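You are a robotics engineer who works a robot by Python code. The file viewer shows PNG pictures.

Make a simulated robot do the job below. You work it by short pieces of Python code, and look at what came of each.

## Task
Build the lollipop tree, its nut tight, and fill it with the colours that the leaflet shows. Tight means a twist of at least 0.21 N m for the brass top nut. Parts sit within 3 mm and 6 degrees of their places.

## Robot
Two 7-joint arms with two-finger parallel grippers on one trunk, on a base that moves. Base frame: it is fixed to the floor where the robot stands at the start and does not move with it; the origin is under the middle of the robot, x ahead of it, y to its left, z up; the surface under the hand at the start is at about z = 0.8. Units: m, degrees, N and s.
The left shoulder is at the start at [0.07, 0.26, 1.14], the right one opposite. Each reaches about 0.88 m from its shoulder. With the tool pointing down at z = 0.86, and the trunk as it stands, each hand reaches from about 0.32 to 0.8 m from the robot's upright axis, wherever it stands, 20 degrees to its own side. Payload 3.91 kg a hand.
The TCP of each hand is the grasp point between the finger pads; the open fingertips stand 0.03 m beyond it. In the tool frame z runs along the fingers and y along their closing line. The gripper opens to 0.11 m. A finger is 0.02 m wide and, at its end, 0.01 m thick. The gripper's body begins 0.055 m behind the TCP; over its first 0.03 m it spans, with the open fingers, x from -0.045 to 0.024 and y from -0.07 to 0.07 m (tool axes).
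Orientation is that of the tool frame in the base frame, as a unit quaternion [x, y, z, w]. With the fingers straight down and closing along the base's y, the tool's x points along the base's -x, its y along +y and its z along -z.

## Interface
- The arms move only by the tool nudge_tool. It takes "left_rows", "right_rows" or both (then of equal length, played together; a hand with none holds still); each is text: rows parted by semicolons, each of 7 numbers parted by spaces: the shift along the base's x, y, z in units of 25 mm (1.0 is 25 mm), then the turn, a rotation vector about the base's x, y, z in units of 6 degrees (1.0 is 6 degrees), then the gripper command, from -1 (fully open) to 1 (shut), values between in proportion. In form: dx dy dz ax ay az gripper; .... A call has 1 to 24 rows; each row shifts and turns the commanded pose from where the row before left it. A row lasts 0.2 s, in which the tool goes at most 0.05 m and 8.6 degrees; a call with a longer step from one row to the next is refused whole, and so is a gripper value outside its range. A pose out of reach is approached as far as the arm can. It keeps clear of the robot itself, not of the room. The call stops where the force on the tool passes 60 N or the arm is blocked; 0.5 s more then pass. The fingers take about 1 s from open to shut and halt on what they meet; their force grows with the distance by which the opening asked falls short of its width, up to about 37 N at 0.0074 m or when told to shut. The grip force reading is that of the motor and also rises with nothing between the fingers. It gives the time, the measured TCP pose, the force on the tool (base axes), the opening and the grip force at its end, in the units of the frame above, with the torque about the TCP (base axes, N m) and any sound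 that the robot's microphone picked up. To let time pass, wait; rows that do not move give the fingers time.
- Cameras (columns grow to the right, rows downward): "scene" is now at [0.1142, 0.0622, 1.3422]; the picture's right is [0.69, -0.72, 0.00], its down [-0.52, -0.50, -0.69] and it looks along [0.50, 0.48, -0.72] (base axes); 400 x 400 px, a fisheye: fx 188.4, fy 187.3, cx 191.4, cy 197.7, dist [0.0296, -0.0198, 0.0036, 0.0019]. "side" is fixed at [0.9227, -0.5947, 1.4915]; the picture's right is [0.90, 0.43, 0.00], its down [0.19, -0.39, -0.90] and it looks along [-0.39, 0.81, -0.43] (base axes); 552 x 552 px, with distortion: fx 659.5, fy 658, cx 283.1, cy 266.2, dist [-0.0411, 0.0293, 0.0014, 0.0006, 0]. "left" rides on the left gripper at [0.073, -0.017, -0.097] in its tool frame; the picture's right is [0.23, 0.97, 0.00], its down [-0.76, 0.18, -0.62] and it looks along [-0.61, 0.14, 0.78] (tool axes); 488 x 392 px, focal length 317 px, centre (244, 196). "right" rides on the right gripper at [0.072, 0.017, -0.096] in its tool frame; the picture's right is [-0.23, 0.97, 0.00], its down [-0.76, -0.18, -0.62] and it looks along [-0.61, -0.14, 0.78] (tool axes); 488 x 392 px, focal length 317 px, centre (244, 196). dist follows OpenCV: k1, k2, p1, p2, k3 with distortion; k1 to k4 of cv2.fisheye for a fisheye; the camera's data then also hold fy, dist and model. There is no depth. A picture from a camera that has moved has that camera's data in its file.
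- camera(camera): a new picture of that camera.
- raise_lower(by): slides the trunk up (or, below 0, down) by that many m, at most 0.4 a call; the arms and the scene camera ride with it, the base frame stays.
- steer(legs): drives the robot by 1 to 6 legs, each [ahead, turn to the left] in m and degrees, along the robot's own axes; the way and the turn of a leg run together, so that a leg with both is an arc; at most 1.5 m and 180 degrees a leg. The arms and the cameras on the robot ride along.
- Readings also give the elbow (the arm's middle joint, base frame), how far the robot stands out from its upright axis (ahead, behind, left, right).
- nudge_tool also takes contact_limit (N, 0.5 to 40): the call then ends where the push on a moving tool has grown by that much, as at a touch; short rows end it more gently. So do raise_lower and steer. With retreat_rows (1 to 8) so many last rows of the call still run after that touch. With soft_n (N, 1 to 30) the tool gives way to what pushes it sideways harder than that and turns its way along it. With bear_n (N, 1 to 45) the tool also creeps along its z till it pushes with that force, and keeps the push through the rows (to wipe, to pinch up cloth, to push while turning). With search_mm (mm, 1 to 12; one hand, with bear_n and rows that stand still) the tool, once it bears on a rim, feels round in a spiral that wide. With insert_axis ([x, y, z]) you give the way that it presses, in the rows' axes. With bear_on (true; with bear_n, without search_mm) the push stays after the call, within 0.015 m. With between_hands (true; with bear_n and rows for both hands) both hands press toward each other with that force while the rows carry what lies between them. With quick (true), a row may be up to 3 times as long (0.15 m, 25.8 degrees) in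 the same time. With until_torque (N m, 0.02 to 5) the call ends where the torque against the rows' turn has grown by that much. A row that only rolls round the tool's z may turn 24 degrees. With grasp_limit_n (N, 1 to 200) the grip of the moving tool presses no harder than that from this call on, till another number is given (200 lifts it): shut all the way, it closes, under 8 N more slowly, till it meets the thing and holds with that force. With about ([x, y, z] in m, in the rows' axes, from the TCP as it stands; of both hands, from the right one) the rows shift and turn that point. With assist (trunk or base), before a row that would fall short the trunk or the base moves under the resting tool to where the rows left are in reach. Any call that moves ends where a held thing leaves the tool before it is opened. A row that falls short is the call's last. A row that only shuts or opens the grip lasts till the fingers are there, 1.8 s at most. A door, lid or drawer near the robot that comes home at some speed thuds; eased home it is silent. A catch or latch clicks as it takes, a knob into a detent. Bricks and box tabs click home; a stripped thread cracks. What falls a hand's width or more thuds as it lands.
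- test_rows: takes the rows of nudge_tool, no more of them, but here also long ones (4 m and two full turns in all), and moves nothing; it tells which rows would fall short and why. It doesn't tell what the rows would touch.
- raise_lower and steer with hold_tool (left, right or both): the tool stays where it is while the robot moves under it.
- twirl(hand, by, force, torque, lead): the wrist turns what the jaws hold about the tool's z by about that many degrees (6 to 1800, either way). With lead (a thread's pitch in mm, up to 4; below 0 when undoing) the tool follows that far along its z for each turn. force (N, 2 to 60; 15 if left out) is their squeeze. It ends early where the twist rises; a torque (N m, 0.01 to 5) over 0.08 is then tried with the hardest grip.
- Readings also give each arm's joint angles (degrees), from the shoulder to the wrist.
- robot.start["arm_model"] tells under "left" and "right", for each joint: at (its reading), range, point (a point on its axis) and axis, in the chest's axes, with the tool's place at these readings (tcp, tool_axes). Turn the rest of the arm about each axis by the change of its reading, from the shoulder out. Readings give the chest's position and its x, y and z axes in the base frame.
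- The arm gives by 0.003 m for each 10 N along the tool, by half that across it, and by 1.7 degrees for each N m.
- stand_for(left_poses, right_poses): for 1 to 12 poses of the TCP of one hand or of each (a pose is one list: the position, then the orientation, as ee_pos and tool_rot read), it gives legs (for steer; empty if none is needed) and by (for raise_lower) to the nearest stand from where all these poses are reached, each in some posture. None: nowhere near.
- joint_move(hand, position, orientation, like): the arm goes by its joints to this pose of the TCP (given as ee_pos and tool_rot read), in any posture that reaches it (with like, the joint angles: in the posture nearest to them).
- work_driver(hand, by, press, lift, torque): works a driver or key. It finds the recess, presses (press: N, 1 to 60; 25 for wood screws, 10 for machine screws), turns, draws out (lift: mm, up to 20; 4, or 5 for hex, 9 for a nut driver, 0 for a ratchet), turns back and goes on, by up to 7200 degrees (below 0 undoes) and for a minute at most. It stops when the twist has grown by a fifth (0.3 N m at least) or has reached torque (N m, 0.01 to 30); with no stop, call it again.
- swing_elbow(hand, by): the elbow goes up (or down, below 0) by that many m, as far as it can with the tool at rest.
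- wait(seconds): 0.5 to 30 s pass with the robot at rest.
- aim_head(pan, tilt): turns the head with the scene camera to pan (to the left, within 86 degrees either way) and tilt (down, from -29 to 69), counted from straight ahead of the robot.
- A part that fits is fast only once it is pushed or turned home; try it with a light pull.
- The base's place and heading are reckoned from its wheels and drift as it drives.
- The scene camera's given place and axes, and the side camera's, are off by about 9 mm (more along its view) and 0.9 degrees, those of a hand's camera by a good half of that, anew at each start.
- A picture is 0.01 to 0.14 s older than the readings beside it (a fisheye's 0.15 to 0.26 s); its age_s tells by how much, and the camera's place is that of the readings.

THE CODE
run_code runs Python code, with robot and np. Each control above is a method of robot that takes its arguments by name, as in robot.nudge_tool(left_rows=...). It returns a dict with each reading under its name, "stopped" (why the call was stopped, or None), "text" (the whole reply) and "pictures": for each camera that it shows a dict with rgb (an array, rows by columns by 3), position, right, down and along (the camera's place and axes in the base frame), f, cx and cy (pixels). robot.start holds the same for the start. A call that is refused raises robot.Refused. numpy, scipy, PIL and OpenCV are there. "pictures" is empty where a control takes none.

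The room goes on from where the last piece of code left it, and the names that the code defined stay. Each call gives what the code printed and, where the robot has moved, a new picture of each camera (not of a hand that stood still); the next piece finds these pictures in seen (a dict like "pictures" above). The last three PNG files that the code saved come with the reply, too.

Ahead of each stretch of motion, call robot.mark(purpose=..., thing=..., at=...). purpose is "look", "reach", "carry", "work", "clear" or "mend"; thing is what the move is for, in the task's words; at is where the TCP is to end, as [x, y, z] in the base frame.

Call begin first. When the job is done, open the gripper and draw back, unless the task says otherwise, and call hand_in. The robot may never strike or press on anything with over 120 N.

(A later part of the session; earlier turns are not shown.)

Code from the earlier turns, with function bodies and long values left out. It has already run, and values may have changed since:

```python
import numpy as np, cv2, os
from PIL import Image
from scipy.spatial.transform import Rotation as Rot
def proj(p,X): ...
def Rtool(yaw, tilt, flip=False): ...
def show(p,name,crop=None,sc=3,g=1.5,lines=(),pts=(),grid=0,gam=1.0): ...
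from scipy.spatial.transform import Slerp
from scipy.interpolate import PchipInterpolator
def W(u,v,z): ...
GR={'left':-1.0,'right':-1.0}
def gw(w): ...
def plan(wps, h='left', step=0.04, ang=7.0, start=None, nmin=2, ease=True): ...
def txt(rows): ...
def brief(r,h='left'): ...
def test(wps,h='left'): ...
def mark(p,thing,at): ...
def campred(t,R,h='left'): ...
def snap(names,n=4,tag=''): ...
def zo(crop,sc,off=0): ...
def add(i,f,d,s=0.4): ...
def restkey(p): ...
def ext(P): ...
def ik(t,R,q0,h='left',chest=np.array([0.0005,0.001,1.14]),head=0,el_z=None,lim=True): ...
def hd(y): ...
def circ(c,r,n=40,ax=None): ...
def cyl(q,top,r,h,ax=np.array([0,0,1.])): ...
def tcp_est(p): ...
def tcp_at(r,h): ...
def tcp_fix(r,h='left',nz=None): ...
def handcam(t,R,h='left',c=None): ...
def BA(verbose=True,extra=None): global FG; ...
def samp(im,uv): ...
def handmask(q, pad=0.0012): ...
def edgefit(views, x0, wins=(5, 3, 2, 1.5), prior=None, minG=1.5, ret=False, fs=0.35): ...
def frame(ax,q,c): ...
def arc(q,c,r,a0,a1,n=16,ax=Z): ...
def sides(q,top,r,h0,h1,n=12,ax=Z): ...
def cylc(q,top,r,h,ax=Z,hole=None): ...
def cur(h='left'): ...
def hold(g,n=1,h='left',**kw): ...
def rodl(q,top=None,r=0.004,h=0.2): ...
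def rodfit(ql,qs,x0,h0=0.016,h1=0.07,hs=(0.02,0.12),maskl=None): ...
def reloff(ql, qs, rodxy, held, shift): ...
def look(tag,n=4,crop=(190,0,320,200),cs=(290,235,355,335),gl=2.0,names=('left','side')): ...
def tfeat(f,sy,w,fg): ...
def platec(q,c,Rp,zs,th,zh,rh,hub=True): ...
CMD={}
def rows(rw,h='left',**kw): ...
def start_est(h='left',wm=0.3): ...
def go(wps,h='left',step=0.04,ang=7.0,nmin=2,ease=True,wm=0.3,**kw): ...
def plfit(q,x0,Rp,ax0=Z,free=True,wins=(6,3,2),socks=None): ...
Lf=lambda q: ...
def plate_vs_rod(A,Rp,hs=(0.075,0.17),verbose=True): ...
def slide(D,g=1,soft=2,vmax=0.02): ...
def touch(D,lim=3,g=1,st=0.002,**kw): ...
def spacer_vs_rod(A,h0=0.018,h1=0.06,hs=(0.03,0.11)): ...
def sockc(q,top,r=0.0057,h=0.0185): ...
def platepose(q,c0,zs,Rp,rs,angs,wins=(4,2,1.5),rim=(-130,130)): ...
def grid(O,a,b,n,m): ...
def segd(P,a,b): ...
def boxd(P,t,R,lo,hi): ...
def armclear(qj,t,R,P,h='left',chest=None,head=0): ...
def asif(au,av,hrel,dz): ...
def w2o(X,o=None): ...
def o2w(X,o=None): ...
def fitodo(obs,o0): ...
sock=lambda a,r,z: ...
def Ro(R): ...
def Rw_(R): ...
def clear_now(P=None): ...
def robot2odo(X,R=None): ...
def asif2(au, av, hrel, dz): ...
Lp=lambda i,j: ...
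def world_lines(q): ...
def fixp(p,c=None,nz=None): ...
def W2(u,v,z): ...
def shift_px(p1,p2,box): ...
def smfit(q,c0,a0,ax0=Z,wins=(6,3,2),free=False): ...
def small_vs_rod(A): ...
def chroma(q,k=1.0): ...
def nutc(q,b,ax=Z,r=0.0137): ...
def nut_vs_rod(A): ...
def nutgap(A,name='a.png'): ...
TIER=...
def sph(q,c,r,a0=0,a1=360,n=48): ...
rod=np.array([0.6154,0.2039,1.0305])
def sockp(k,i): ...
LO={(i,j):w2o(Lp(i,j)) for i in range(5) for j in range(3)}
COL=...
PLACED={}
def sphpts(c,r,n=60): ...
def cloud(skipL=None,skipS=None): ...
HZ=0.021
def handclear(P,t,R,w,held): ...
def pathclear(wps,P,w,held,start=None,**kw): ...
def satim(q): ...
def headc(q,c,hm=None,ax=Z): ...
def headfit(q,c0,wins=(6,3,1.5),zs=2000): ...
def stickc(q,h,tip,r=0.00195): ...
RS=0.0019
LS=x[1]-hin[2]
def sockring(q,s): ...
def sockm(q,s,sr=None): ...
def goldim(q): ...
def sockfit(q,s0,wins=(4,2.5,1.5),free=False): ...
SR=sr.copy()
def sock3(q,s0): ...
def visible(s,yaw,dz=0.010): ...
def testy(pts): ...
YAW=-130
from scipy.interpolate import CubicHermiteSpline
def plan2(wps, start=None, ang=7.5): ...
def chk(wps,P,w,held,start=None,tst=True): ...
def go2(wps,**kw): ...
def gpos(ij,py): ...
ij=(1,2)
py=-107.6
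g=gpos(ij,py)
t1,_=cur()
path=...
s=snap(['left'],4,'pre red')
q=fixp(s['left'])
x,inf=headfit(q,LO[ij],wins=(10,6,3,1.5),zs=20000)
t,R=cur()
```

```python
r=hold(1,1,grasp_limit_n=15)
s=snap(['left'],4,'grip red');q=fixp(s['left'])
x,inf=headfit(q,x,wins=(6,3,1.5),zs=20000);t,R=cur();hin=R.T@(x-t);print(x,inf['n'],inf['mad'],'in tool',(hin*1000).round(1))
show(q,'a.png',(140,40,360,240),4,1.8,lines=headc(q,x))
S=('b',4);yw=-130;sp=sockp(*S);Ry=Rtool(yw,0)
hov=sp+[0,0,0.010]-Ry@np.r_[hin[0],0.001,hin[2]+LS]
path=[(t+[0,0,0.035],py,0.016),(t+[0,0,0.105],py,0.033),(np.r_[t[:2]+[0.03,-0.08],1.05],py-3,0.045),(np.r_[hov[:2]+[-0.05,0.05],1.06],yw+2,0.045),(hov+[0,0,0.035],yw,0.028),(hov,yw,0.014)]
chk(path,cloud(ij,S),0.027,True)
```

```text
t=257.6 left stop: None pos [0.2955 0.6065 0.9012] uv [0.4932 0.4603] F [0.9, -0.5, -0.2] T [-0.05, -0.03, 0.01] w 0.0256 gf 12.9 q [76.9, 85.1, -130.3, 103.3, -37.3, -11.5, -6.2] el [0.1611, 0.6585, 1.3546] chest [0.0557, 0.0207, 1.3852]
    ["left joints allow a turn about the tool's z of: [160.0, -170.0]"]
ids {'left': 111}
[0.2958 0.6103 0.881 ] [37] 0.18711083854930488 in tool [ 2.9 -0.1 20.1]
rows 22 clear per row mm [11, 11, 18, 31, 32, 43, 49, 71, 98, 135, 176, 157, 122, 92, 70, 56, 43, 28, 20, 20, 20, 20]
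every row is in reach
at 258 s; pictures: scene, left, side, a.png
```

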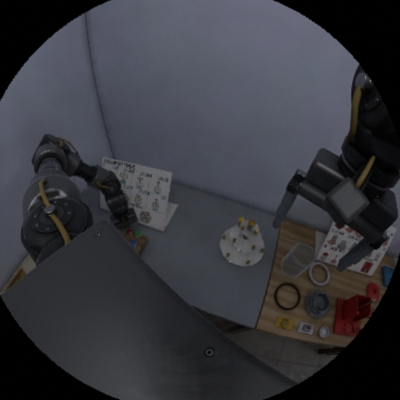

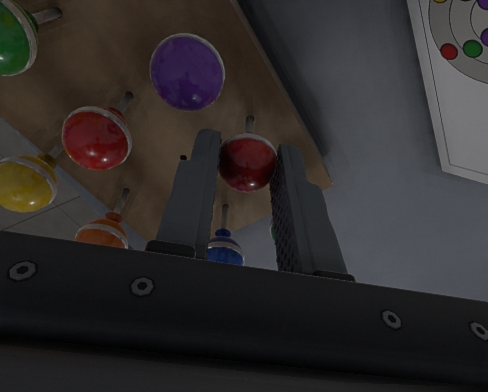

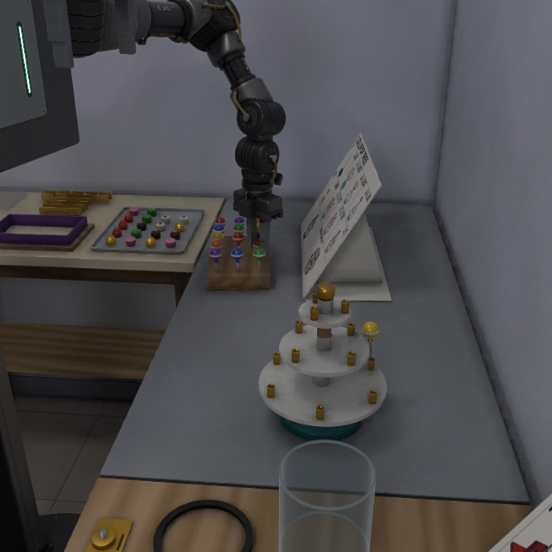

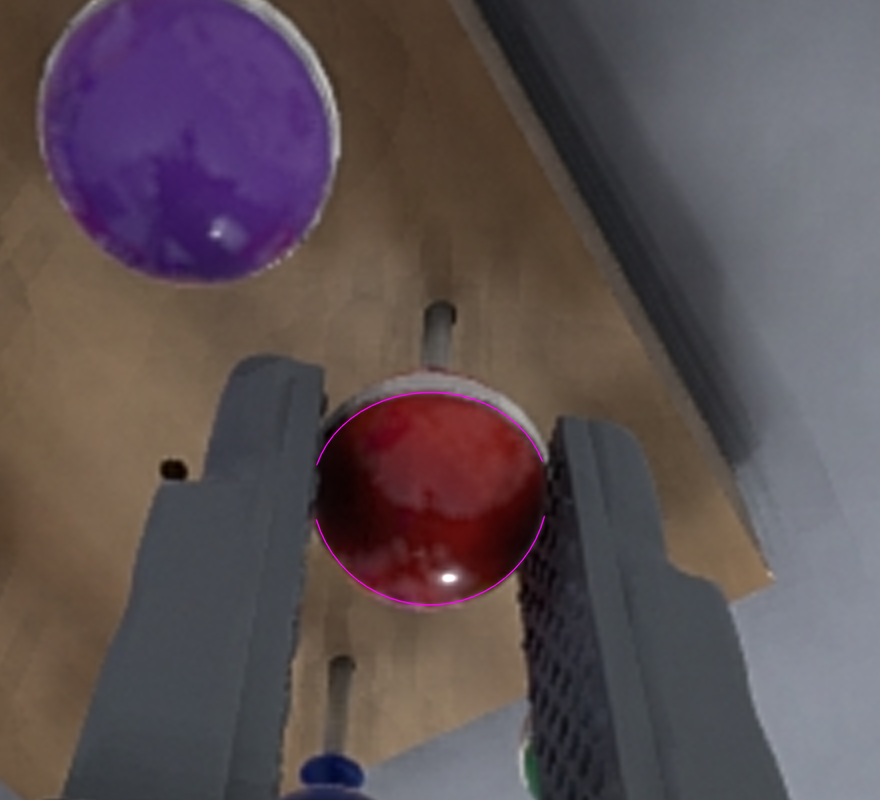

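```python
del LO[ij]
mark('carry','red lollipop',hov+[0,0,-0.027])
go2(path)
def measure(S,hin,tin0=None,name='a.png'):
    s=snap(['left'],6,'hover %s%d'%S);q=fixp(s['left']);t,R=cur()
    c,inf=headfit(q,t+R@hin,wins=(4,3,1.5),zs=20000);h=R.T@(c-t);print('head in tool',(h*1000).round(1),inf['n'],round(inf['mad'],2))
    def tipf(x):
        d=np.array([x[0]-h[0],x[1]-h[1]]);return t+R@np.r_[x[0],x[1],h[2]+np.sqrt(LS**2-d@d)]
    best=[]
    for dx in(-0.003,0,0.003):
        for dy in(-0.002,0,0.002):
            x,inf=edgefit([(q,lambda x,q:stickc(q,c,tipf(x),RS),None,1)],[h[0]+dx,h[1]+0.001+dy],wins=(2.5,1.5))
            best.append((inf['mad'],inf['n'][0],x))
    for b in sorted(best,key=lambda b:b[0]): print('   tip',(b[2]*1000).round(1),b[1],round(b[0],2))
    x=sorted(best,key=lambda b:b[0])[0][2];tip=tipf(x)
    sp=sockp(*S);s2,_,inf=sockfit(q,sp,wins=(2.5,1.5));print('socket-model',((s2-sp)*1000).round(1),inf['n'],round(inf['mad'],2),'off',((s2-tip)*1000).round(1))
    u=proj(q,tip).reshape(-1);cr=(u[0]-45,u[1]-40,u[0]+45,u[1]+50)
    a=show(q,None,cr,10,1.6);b=show(q,None,cr,10,1.6,lines=stickc(q,c,tip,RS)+sockm(q,s2)+[arc(q,s2,SR[1],-130,130,20)])
    Image.fromarray(np.hstack([a,b])).save(name)
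    return dict(q=q,c=c,h=h,tip=tip,s=s2,tipf=tipf,x=x,t=t,R=R)
M=measure(S,hin)
```

```text
t=262.4 left stop: None pos [0.5546 0.1354 0.9849] uv [ 0.5663 -0.0723] F [0.0, -0.6, -1.1] T [0.0, -0.01, 0.02] w 0.0256 gf 13.1 q [87.4, 11.0, -114.6, 91.4, -65.1, -2.8, 39.1] el [0.4962, 0.3389, 1.3523] chest [0.0564, 0.02, 1.3817]
    ["left joints allow a turn about the tool's z of: [220.0, -140.0]"]
    err mm [ 0.2  1.6 -0.9] deg [0.06 0.41 0.16]
ids {'left': 112}
head in tool [ 2.6 -0.2 20.1] [34] 0.25
   tip [1.4 1.8] 39 0.16
   tip [1.4 1.8] 41 0.18
   tip [1.4 1.8] 41 0.19
   tip [ 1.1 -2. ] 16 0.19
   tip [ 1.2 -2.5] 17 0.27
   tip [0.3 2. ] 36 0.27
   tip [6.9 0.1] 24 0.29
   tip [4.1 1.1] 34 0.3
   tip [4.1 1.3] 36 0.3
socket-model [-0.6  0.2  0. ] [30, 20] 0.21 off [ 1.3  0.2 -9.1]
at 262 s; pictures: scene, left, side, a.png
```

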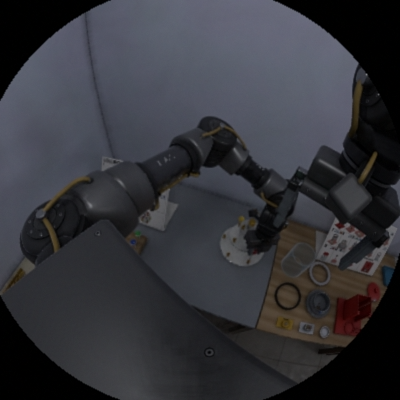

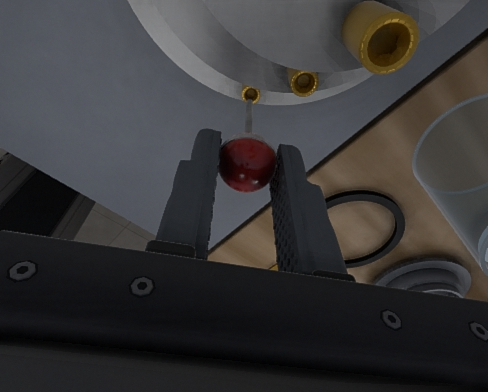

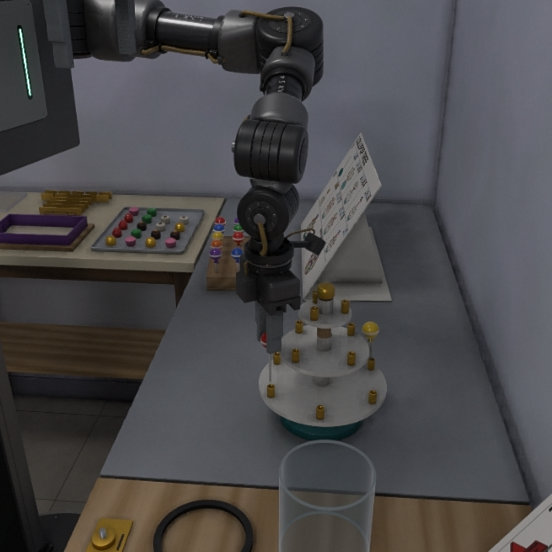

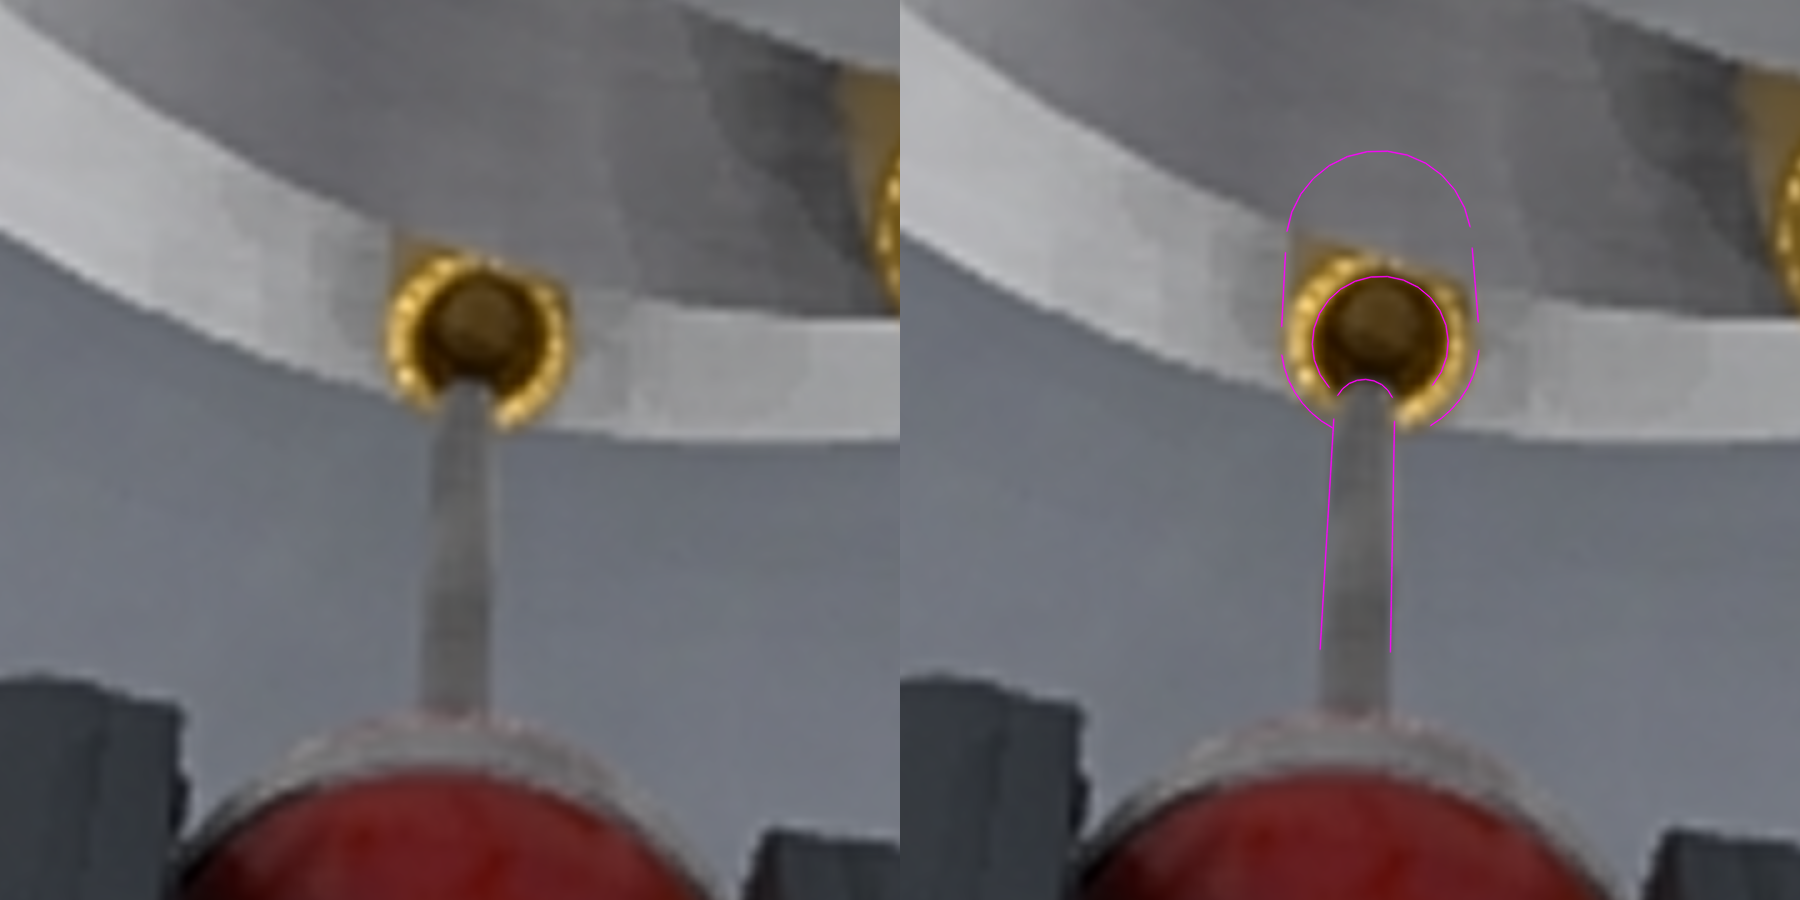

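```python
def insert(M,S,lim=3):
    off=M['s']-M['tip'];n=int(np.ceil((-off[2]-0.005+0.021)/0.003))
    rw=np.zeros((n+1,7));rw[:,6]=1;rw[0,:3]=np.r_[off[:2],-0.005]/0.025;rw[1:,2]=-0.003/0.025
    r=rows(rw,contact_limit=lim);t,R=cur()
    tip=t+R@(M['R'].T@(M['tip']-M['t']));dep=M['s'][2]-tip[2]
    print('depth mm',round(dep*1000,1),'tip-socket',((tip-M['s'])[:2]*1000).round(1),r['stopped'],r.get('sound'))
    s=snap(['left'],4,'in %s%d'%S);q=fixp(s['left'])
    c,inf=headfit(q,t+R@M['h'],wins=(4,3,1.5),zs=20000);print('head in tool',(R.T@(c-t)*1000).round(1),'head-socket',((c-M['s'])*1000).round(1))
    u=proj(q,M['s']).reshape(-1);show(q,'a.png',(u[0]-60,u[1]-35,u[0]+60,u[1]+100),7,1.6)
    return dep,c
dep,c=insert(M,S)
```

```text
t=264.9 left stop: stopped in row 10 (left hand): the force on the tool changed by as much as was asked; the commanded pose now lies on the row's line, as far along as the tool got pos [0.5561 0.1333 0.9582] uv [ 0.5669 -0.0748] F [0.2, 0.5, -0.4] T [-0.01, 0.03, 0.01] w 0.0257 gf 13.0 q [84.6, 10.6, -115.5, 88.5, -63.1, -4.5, 36.8] el [0.4877, 0.3333, 1.3334] chest [0.0564, 0.0202, 1.3817]
    ["left joints allow a turn about the tool's z of: [220.0, -140.0]", "stopped in row 10 (left hand): the force on the tool changed by as much as was asked; the commanded pose now lies on the row's line, as far along as the tool got"]
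depth mm 17.6 tip-socket [ 1.5 -2.5] stopped in row 10 (left hand): the force on the tool changed by as much as was asked; the commanded pose now lies on the row's line, as far along as the tool got None
ids {'left': 113}
head in tool [ 2.3 -0.5 20.1] head-socket [ 0.6 -0.2 56.1]
at 265 s; pictures: scene, left, side, a.png
```

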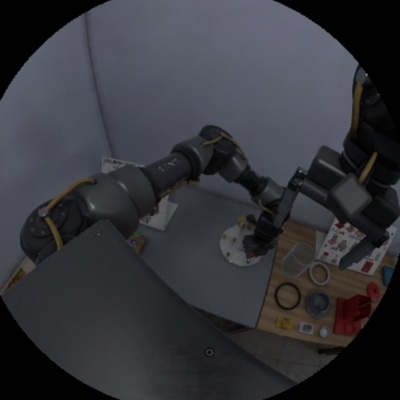

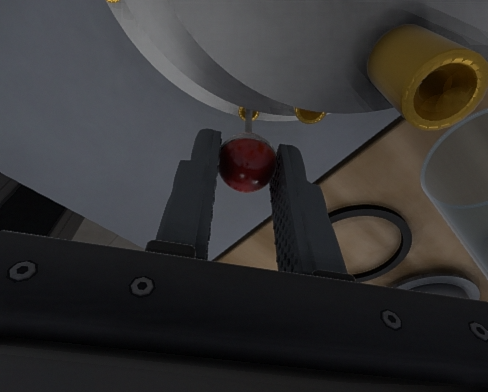

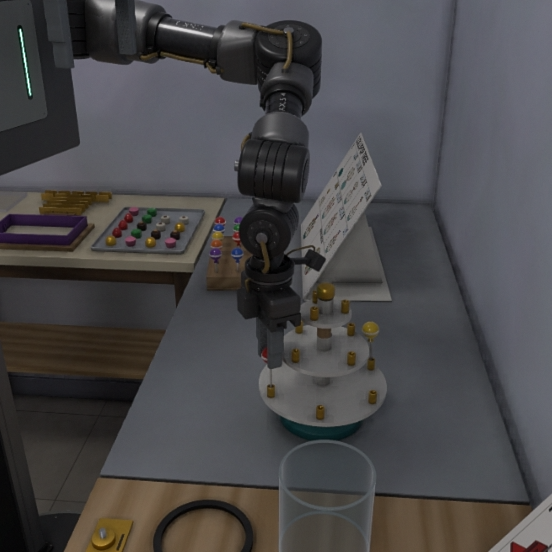

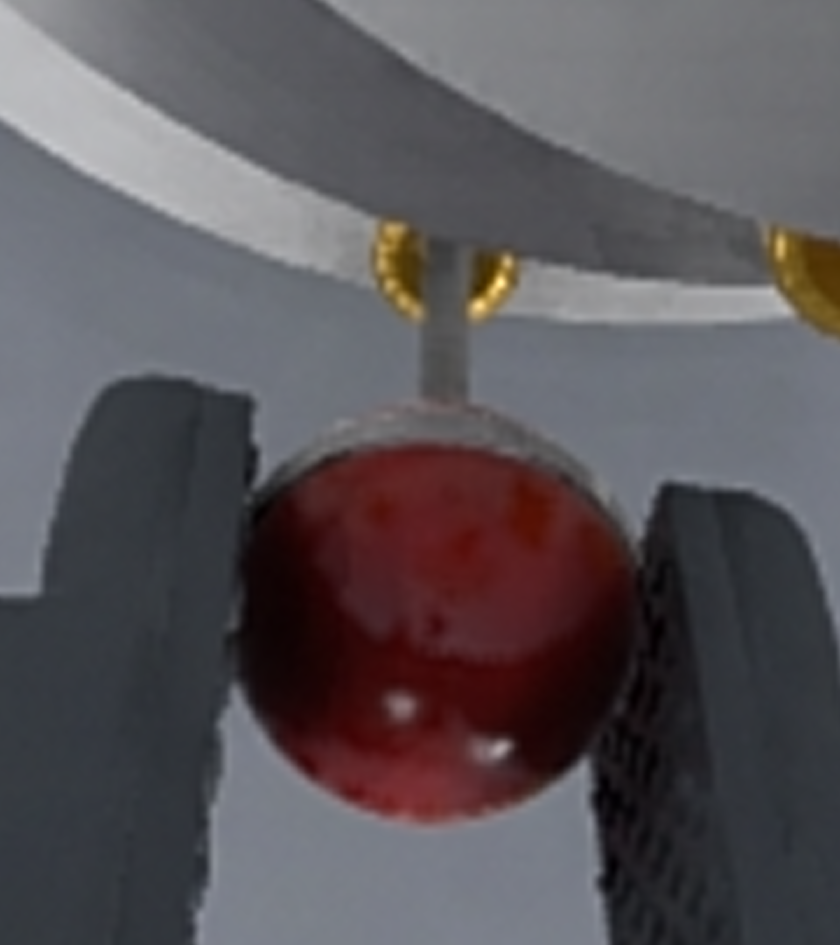

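```python
def release(S,c,col,yw,dz=0.055):
    t,R=cur();PLACED[S]=c.copy()
    mark('clear',col+' lollipop',t+[0,0,dz])
    GR['left']=gw(0.036)
    rw,st,X,Rs=plan2([(np.r_[CMD['left'][0][:2]*0.5+t[:2]*0.5,t[2]+dz],yw,0.02)]);CMD['left']=list(st)
    r=rows(np.vstack([[0,0,0,0,0,0,gw(0.036)],rw]))
    s=snap(['left','side'],4,'released %s%d'%S);q=fixp(s['left']);qs=fixp(s['side'])
    x,inf=headfit(q,c,wins=(9,6,3,1.5),zs=20000);print('head-socket after release',((x-sockp(*S))*1000).round(1),inf['n'],round(inf['mad'],2))
    if inf['mad']<0.35 and np.linalg.norm(x-c)<0.009: PLACED[S]=x
    u=proj(q,c).reshape(-1);a=show(q,None,(u[0]-60,u[1]-70,u[0]+60,u[1]+50),6,1.6,lines=headc(q,x))
    b=show(qs,None,(240,260,420,440),4,1.6);Image.fromarray(np.hstack([a,b])).save('b.png')
def reach(ij,py,yw,via=None,run=True):
    t1,_=cur();g=gpos(ij,py);col=COL[ij[0]][ij[1]]
    e=g[:2]-t1[:2];e/=np.linalg.norm(e)
    if via is None: via=[np.r_[t1[:2]+0.06*e,t1[2]+0.025]]
    pts=via+[np.r_[g[:2]-0.035*e,0.985]];L=np.cumsum([np.linalg.norm(b-a) for a,b in zip([t1]+pts[:-1],pts)])
    path=[(p,yw+(py-yw)*l/L[-1],0.034 if k==0 else 0.045) for k,(p,l) in enumerate(zip(pts,L))]+[(g+[0,0,0.04],py,0.028),(g,py,0.013)]
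    d=chk(path,cloud(ij,None),0.036,False)
    if not run: return
    assert d>0.005
    mark('reach',col+' lollipop',g);go2(path)
    s=snap(['left'],4,'pre '+col);q=fixp(s['left'])
    x,inf=headfit(q,LO[ij],wins=(10,6,3,1.5),zs=20000);t,R=cur();h=R.T@(x-t);print(col,x,inf['n'],round(inf['mad'],2),'in tool',(h*1000).round(1),'rgb',samp(q['rgb'].astype(float),proj(q,x).reshape(1,2)).round())
    show(q,'a.png',(140,40,360,240),4,1.8,lines=headc(q,x))
    return x,h,inf
release(S,c,'red',yw)
ij=(2,1);py=-107.6
x,h,inf=reach(ij,py,yw)
```

```text
t=266.4 left stop: None pos [0.556  0.1336 1.014 ] uv [ 0.5669 -0.0745] F [-0.5, 0.4, 0.2] T [0.03, 0.01, -0.01] w 0.0354 gf 0.1 q [89.9, 12.2, -112.0, 94.3, -67.8, -1.6, 40.6] el [0.4929, 0.3406, 1.3687] chest [0.0561, 0.0199, 1.3817]
    ["left joints allow a turn about the tool's z of: [220.0, -130.0]"]
ids {'left': 114, 'side': 115}
head-socket after release [-3.7  3.2 56.1] [48] 0.24
rows 20 clear per row mm [35, 32, 33, 42, 66, 96, 129, 168, 142, 110, 88, 79, 73, 69, 56, 34, 20, 11, 9, 9]
every row is in reach
t=270.8 left stop: None pos [0.2316 0.626  0.9019] uv [0.4406 0.5014] F [-0.5, 1.1, 0.2] T [-0.04, 0.02, -0.01] w 0.0354 gf 0.0 q [72.9, 93.6, -130.1, 105.9, -33.5, -12.3, -14.0] el [0.1045, 0.6599, 1.3641] chest [0.0562, 0.0205, 1.3822]
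    ["left joints allow a turn about the tool's z of: [150.0, -180.0]"]
    err mm [-0.8  0.5 -0.1] deg [ 0.07 -0.09 -0.22]
ids {'left': 116}
red [0.2335 0.6278 0.881 ] [48] 0.31 in tool [ 1.9  1.5 21.3] rgb [[51. 12. 15.]]
at 271 s; pictures: scene, left, side, b.png, a.png
```

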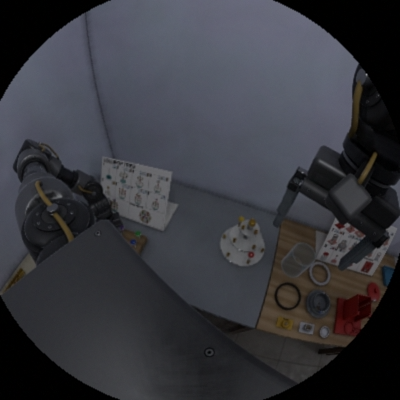

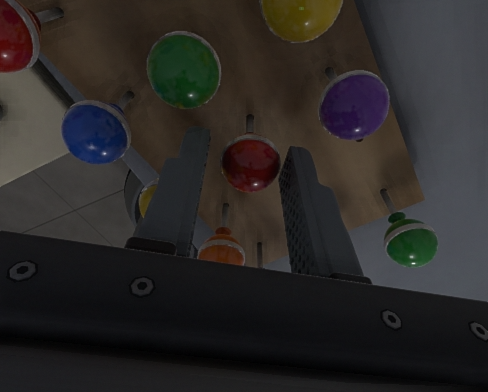

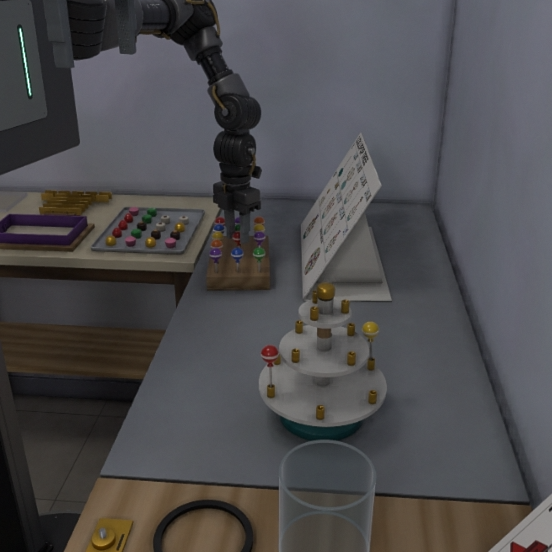

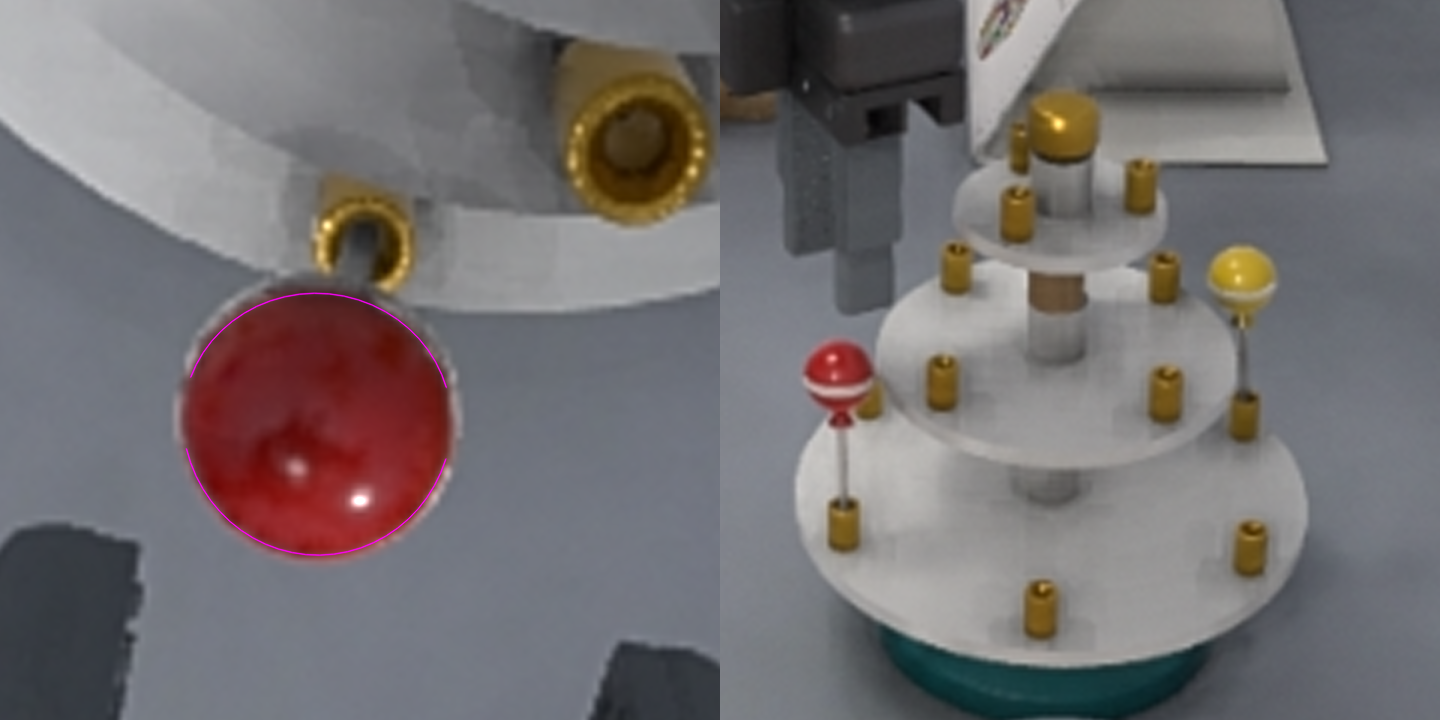

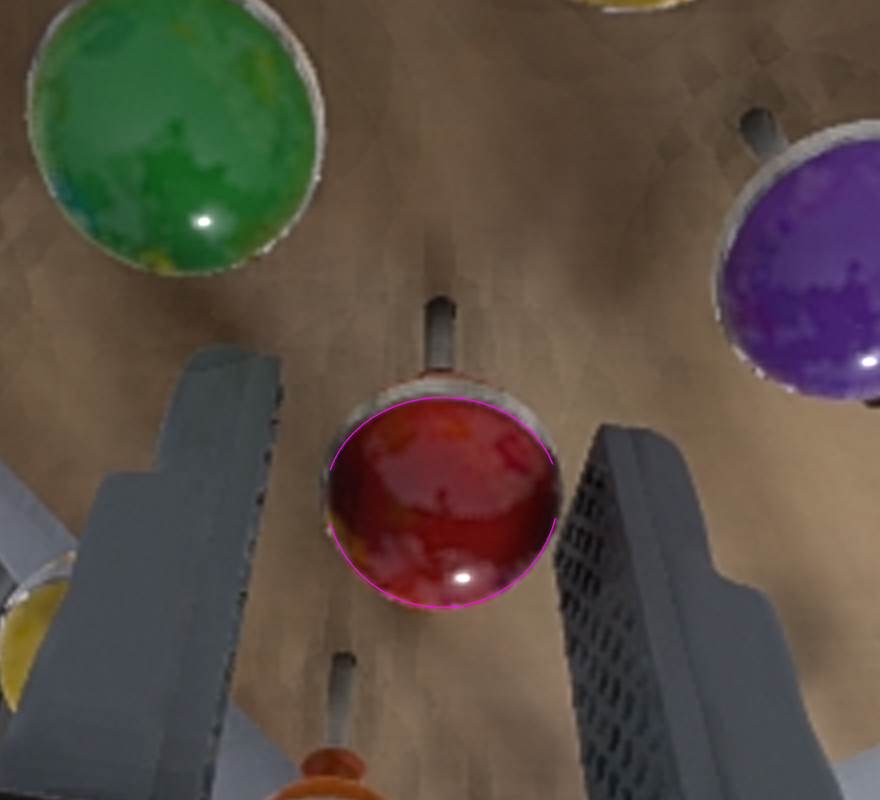

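```python
def grip(ij,x):
    r=hold(1,1,grasp_limit_n=15)
    s=snap(['left'],4,'grip');q=fixp(s['left'])
    x,inf=headfit(q,x,wins=(6,3,1.5),zs=20000);t,R=cur();hin=R.T@(x-t);print('gripped, head in tool',(hin*1000).round(1),inf['n'],round(inf['mad'],2))
    assert 0.023<r['left_grip_width']<0.028
    return hin
def carry(ij,py,S,yw,hin,via=None,run=True,zc=None):
    t,R=cur();sp=sockp(*S);Ry=Rtool(yw,0);col=COL[ij[0]][ij[1]]
    hov=sp+[0,0,0.010]-Ry@np.r_[hin[0],0.001,hin[2]+LS]
    e=hov[:2]-t[:2];e/=np.linalg.norm(e)
    if via is None: via=[np.r_[hov[:2]-0.05*e,hov[2]+0.065]]
    p0=t+[0,0,0.105];pts=[np.r_[t[:2]+0.08*e,max(1.05,via[0][2]-0.05)]]+via+[hov+[0,0,0.035]]
    L=np.cumsum([np.linalg.norm(b-a) for a,b in zip([p0]+pts[:-1],pts)])
    path=[(t+[0,0,0.035],py,0.016),(p0,py,0.033)]+[(p,py+(yw-py)*l/L[-1],0.045 if k<len(pts)-1 else 0.028) for k,(p,l) in enumerate(zip(pts,L))]+[(hov,yw,0.014)]
    d=chk(path,cloud(ij,S),0.027,True)
    if not run: return
    assert d>0.005
    del LO[ij];mark('carry',col+' lollipop',hov+[0,0,-0.027]);go2(path)
    return measure(S,hin)
hin=grip(ij,x)
S=('b',2);yw=-70
M=carry(ij,py,S,yw,hin)
```

```text
t=271.8 left stop: None pos [0.2327 0.6254 0.9017] uv [0.4414 0.5005] F [0.6, 1.8, 0.3] T [0.05, -0.1, -0.01] w 0.0256 gf 13.0 q [72.9, 93.6, -130.0, 106.1, -33.6, -12.7, -13.7] el [0.1047, 0.6602, 1.363] chest [0.0563, 0.0204, 1.3822]
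    ["left joints allow a turn about the tool's z of: [150.0, -180.0]"]
ids {'left': 117}
gripped, head in tool [ 2.9  0.  21.3] [36] 0.31
rows 20 clear per row mm [10, 11, 18, 32, 34, 49, 62, 61, 68, 94, 132, 149, 138, 101, 71, 42, 17, 14, 14, 14]
every row is in reach
t=276.3 left stop: None pos [0.5877 0.2853 0.9871] uv [0.6509 0.0557] F [0.5, 1.2, -0.3] T [0.03, -0.03, 0.01] w 0.0257 gf 13.2 q [85.8, 30.0, -111.5, 89.3, -66.3, -3.5, 77.8] el [0.4583, 0.4556, 1.3501] chest [0.0566, 0.0209, 1.3854]
    ["left joints allow a turn about the tool's z of: [260.0, -100.0]"]
    err mm [ 2.4 -0.3  0. ] deg [ 0.09 -0.07 -0.3 ]
ids {'left': 118}
head in tool [ 2.8 -0.2 21.3] [36] 0.3
   tip [7.9 0. ] 32 0.19
   tip [1.7 1.4] 38 0.29
   tip [4.6 0.8] 37 0.3
   tip [1.8 1.3] 39 0.32
   tip [ 0.5 -2.4] 33 0.34
   tip [1.6 1.4] 34 0.34
   tip [1.9 1.4] 41 0.37
   tip [5.7 1.4] 26 0.42
   tip [ 3.8 -2.7] 12 0.43
socket-model [ 0.1 -1.4  0. ] [40, 20] 0.24 off [  1.4  -5.2 -11. ]
at 276 s; pictures: scene, left, side, a.png
```

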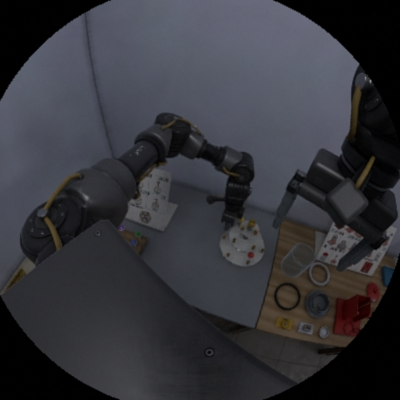

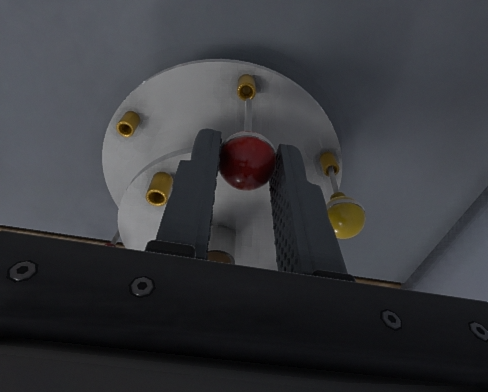

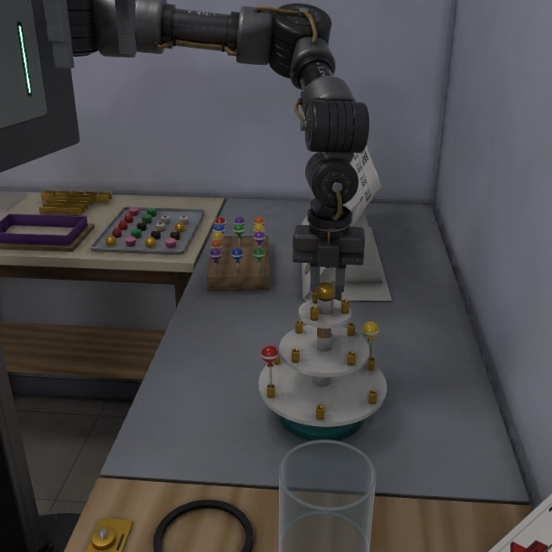

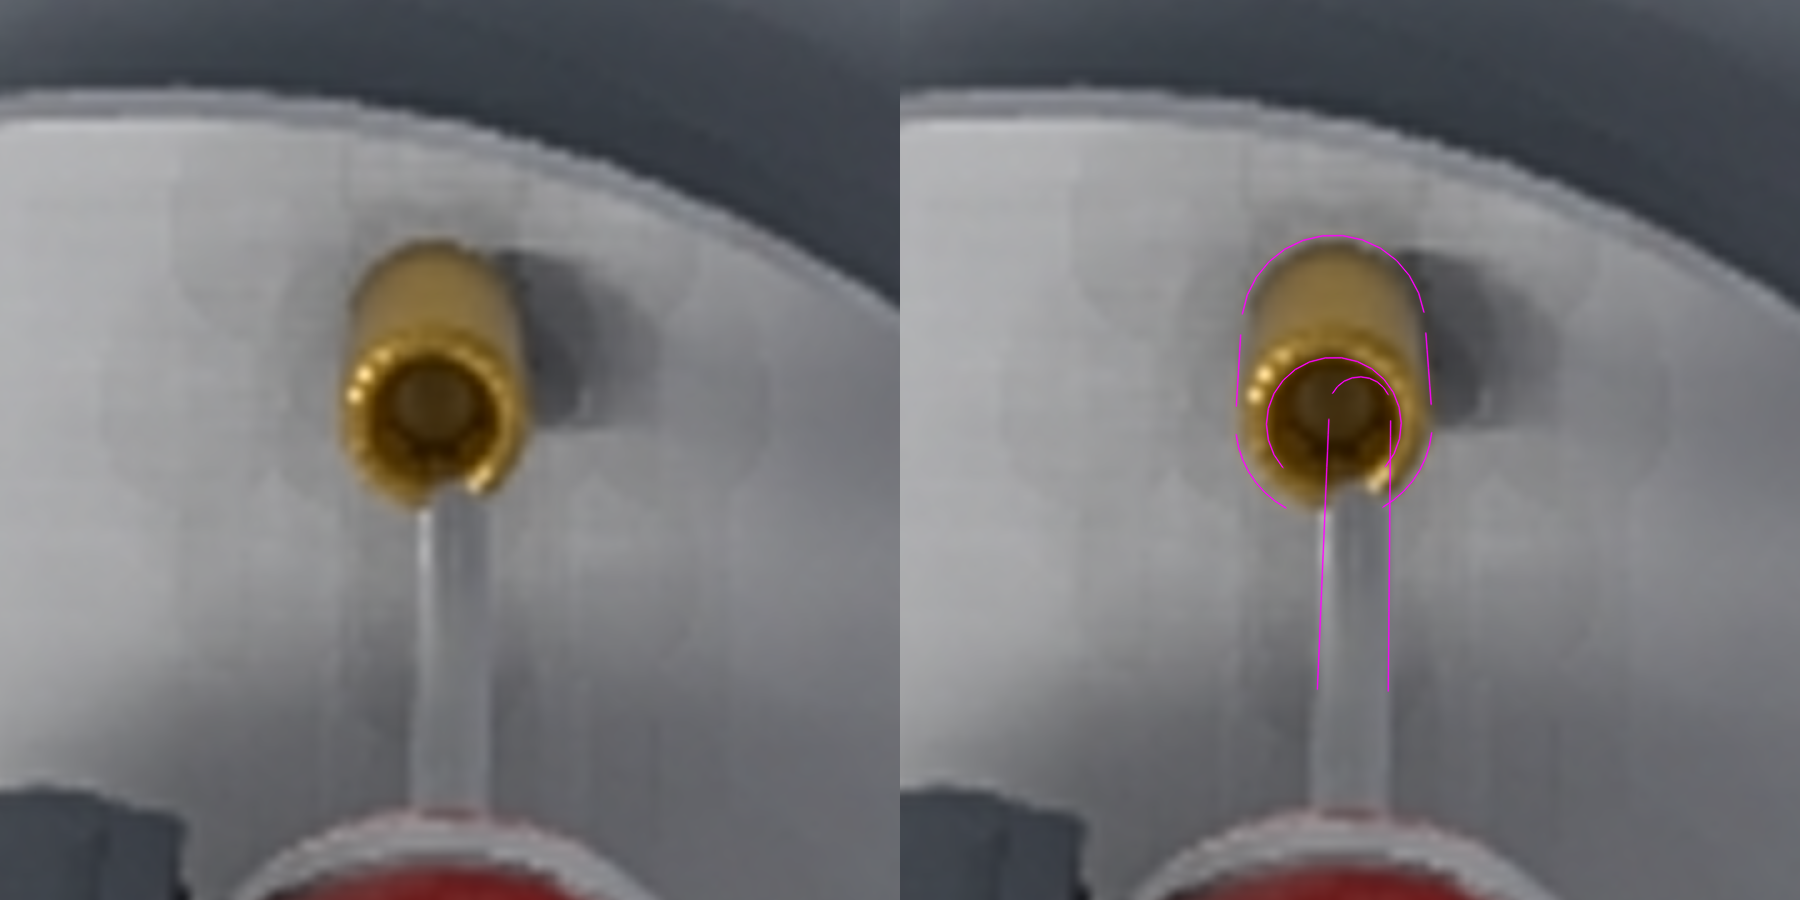

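```python
def showM(M,name='a.png'):
    q=M['q'];u=proj(q,M['tip']).reshape(-1);cr=(u[0]-45,u[1]-40,u[0]+45,u[1]+50)
    a=show(q,None,cr,10,1.6);b=show(q,None,cr,10,1.6,lines=stickc(q,M['c'],M['tip'],RS)+sockm(q,M['s'])+[arc(q,M['s'],SR[1],-130,130,20)])
    Image.fromarray(np.hstack([a,b])).save(name);print('tip in tool',(M['x']*1000).round(1),'off',((M['s']-M['tip'])*1000).round(1))
def settip(M,x): M['x']=np.array(x);M['tip']=M['tipf'](M['x']);showM(M)
def measure(S,hin):
    s=snap(['left'],6,'hover %s%d'%S);q=fixp(s['left']);t,R=cur()
    c,inf=headfit(q,t+R@hin,wins=(4,3,1.5),zs=20000);h=R.T@(c-t);print('head in tool',(h*1000).round(1),inf['n'],round(inf['mad'],2))
    def tipf(x):
        d=np.array([x[0]-h[0],x[1]-h[1]]);return t+R@np.r_[x[0],x[1],h[2]+np.sqrt(LS**2-d@d)]
    best=[]
    for dx in(-0.004,-0.002,0,0.002):
        for dy in(-0.001,0,0.001):
            x,inf=edgefit([(q,lambda x,q:stickc(q,c,tipf(x),RS),None,1)],[h[0]+dx,0.0015+dy],wins=(2.5,1.5))
            best.append((inf['mad']+0.02*(41-inf['n'][0])+40*np.linalg.norm(x-[h[0]-0.001,0.0015]),inf['mad'],inf['n'][0],x))
    best.sort(key=lambda b:b[0])
    for b in best[:5]: print('   tip',(b[3]*1000).round(1),b[2],round(b[1],2))
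    x=best[0][3];sp=sockp(*S);s2,_,inf=sockfit(q,sp,wins=(2.5,1.5));print('socket-model',((s2-sp)*1000).round(1),inf['n'],round(inf['mad'],2))
    M=dict(q=q,c=c,h=h,tip=tipf(x),s=s2,tipf=tipf,x=x,t=t,R=R);showM(M);return M
M=measure(S,hin)
```

```text
ids {'left': 119}
head in tool [ 2.8 -0.2 21.3] [36] 0.3
   tip [1.8 1.4] 40 0.31
   tip [1.8 1.3] 39 0.32
   tip [1.9 1.4] 41 0.37
   tip [1.9 1.4] 40 0.38
   tip [1.8 1.4] 37 0.33
socket-model [ 0.1 -1.4  0. ] [40, 20] 0.22
tip in tool [1.8 1.4] off [ -1.9   0.  -10.8]
at 276 s; pictures: a.png
```

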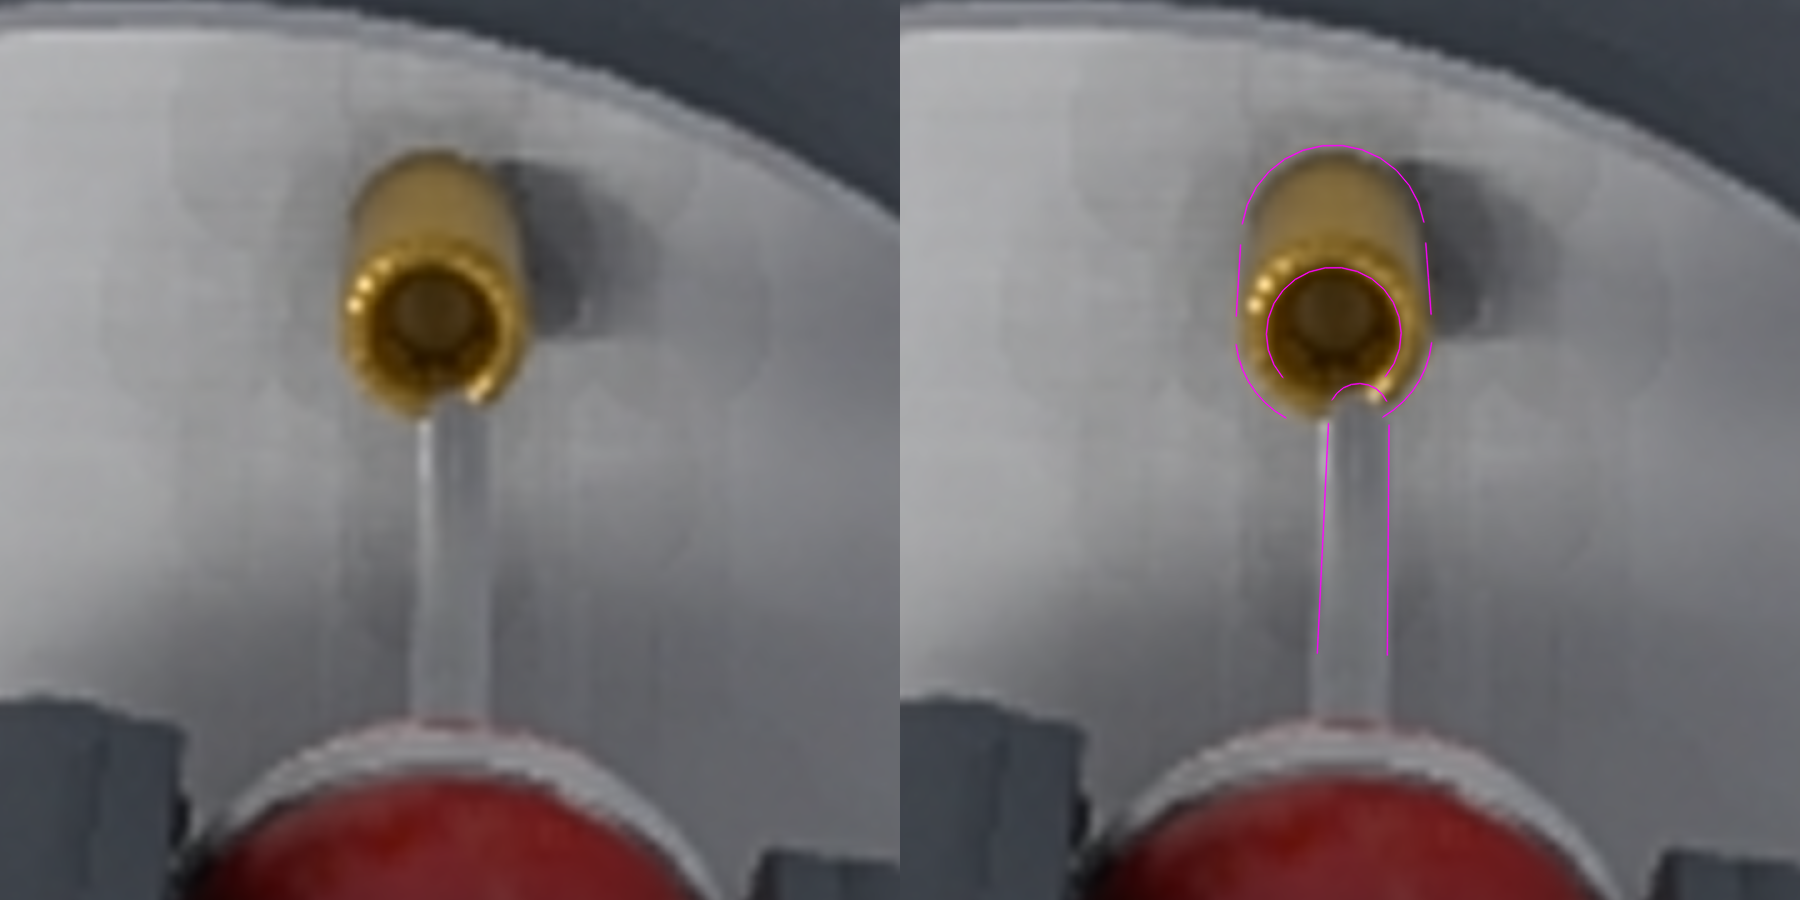

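```python
settip(M,[0.0013,0.0012])
dep,c=insert(M,S)
if 0.0152<dep<0.0205:
    release(S,c,'red',yw)
    ij=(3,2);py=-107.6
    x,h,inf=reach(ij,py,yw)
```

```text
tip in tool [1.3 1.2] off [ -1.9   0.6 -10.8]
t=278.9 left stop: stopped in row 10 (left hand): the force on the tool changed by as much as was asked; the commanded pose now lies on the row's line, as far along as the tool got pos [0.5843 0.2865 0.9608] uv [0.6482 0.0581] F [0.2, -0.6, 1.0] T [0.0, -0.05, -0.03] w 0.0257 gf 13.3 q [82.7, 29.4, -112.0, 86.9, -64.1, -5.0, 76.0] el [0.4555, 0.4532, 1.3303] chest [0.0565, 0.0211, 1.3854]
    ["left joints allow a turn about the tool's z of: [260.0, -100.0]", "stopped in row 10 (left hand): the force on the tool changed by as much as was asked; the commanded pose now lies on the row's line, as far along as the tool got"]
depth mm 16.2 tip-socket [-0.3  0.9] stopped in row 10 (left hand): the force on the tool changed by as much as was asked; the commanded pose now lies on the row's line, as far along as the tool got None
ids {'left': 120}
head in tool [ 2.9 -0.3 21.3] head-socket [-2.3  1.8 57.5]
t=280.4 left stop: None pos [0.5842 0.2867 1.0154] uv [0.6481 0.0583] F [-1.1, -0.1, -1.4] T [0.01, 0.03, 0.02] w 0.0356 gf 0.1 q [87.9, 31.4, -109.2, 92.6, -69.7, -2.7, 79.5] el [0.4532, 0.4608, 1.3633] chest [0.0565, 0.0209, 1.3854]
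    ["left joints allow a turn about the tool's z of: [260.0, -90.0]"]
ids {'left': 121, 'side': 122}
head-socket after release [-1.8  0.1 57.5] [48] 0.33
rows 18 clear per row mm [36, 48, 68, 87, 116, 122, 109, 104, 90, 87, 74, 66, 54, 34, 20, 10, 8, 8]
every row is in reach
t=284.5 left stop: None pos [0.2541 0.6882 0.9013] uv [0.4839 0.5514] F [0.0, 0.5, -0.8] T [-0.01, 0.0, -0.01] w 0.0356 gf 0.1 q [78.1, 90.4, -134.4, 91.3, -33.8, -0.8, -18.5] el [0.1272, 0.6617, 1.3639] chest [0.0564, 0.0213, 1.3891]
    ["left joints allow a turn about the tool's z of: [150.0, -190.0]"]
    err mm [-0.5 -0.6 -0.7] deg [-0.32  0.05  0.03]
ids {'left': 123}
yellow [0.2565 0.6904 0.881 ] [40] 0.35 in tool [ 2.6  2.  20.9] rgb [[77. 63. 25.]]
at 285 s; pictures: scene, left, side, b.png, a.png
```

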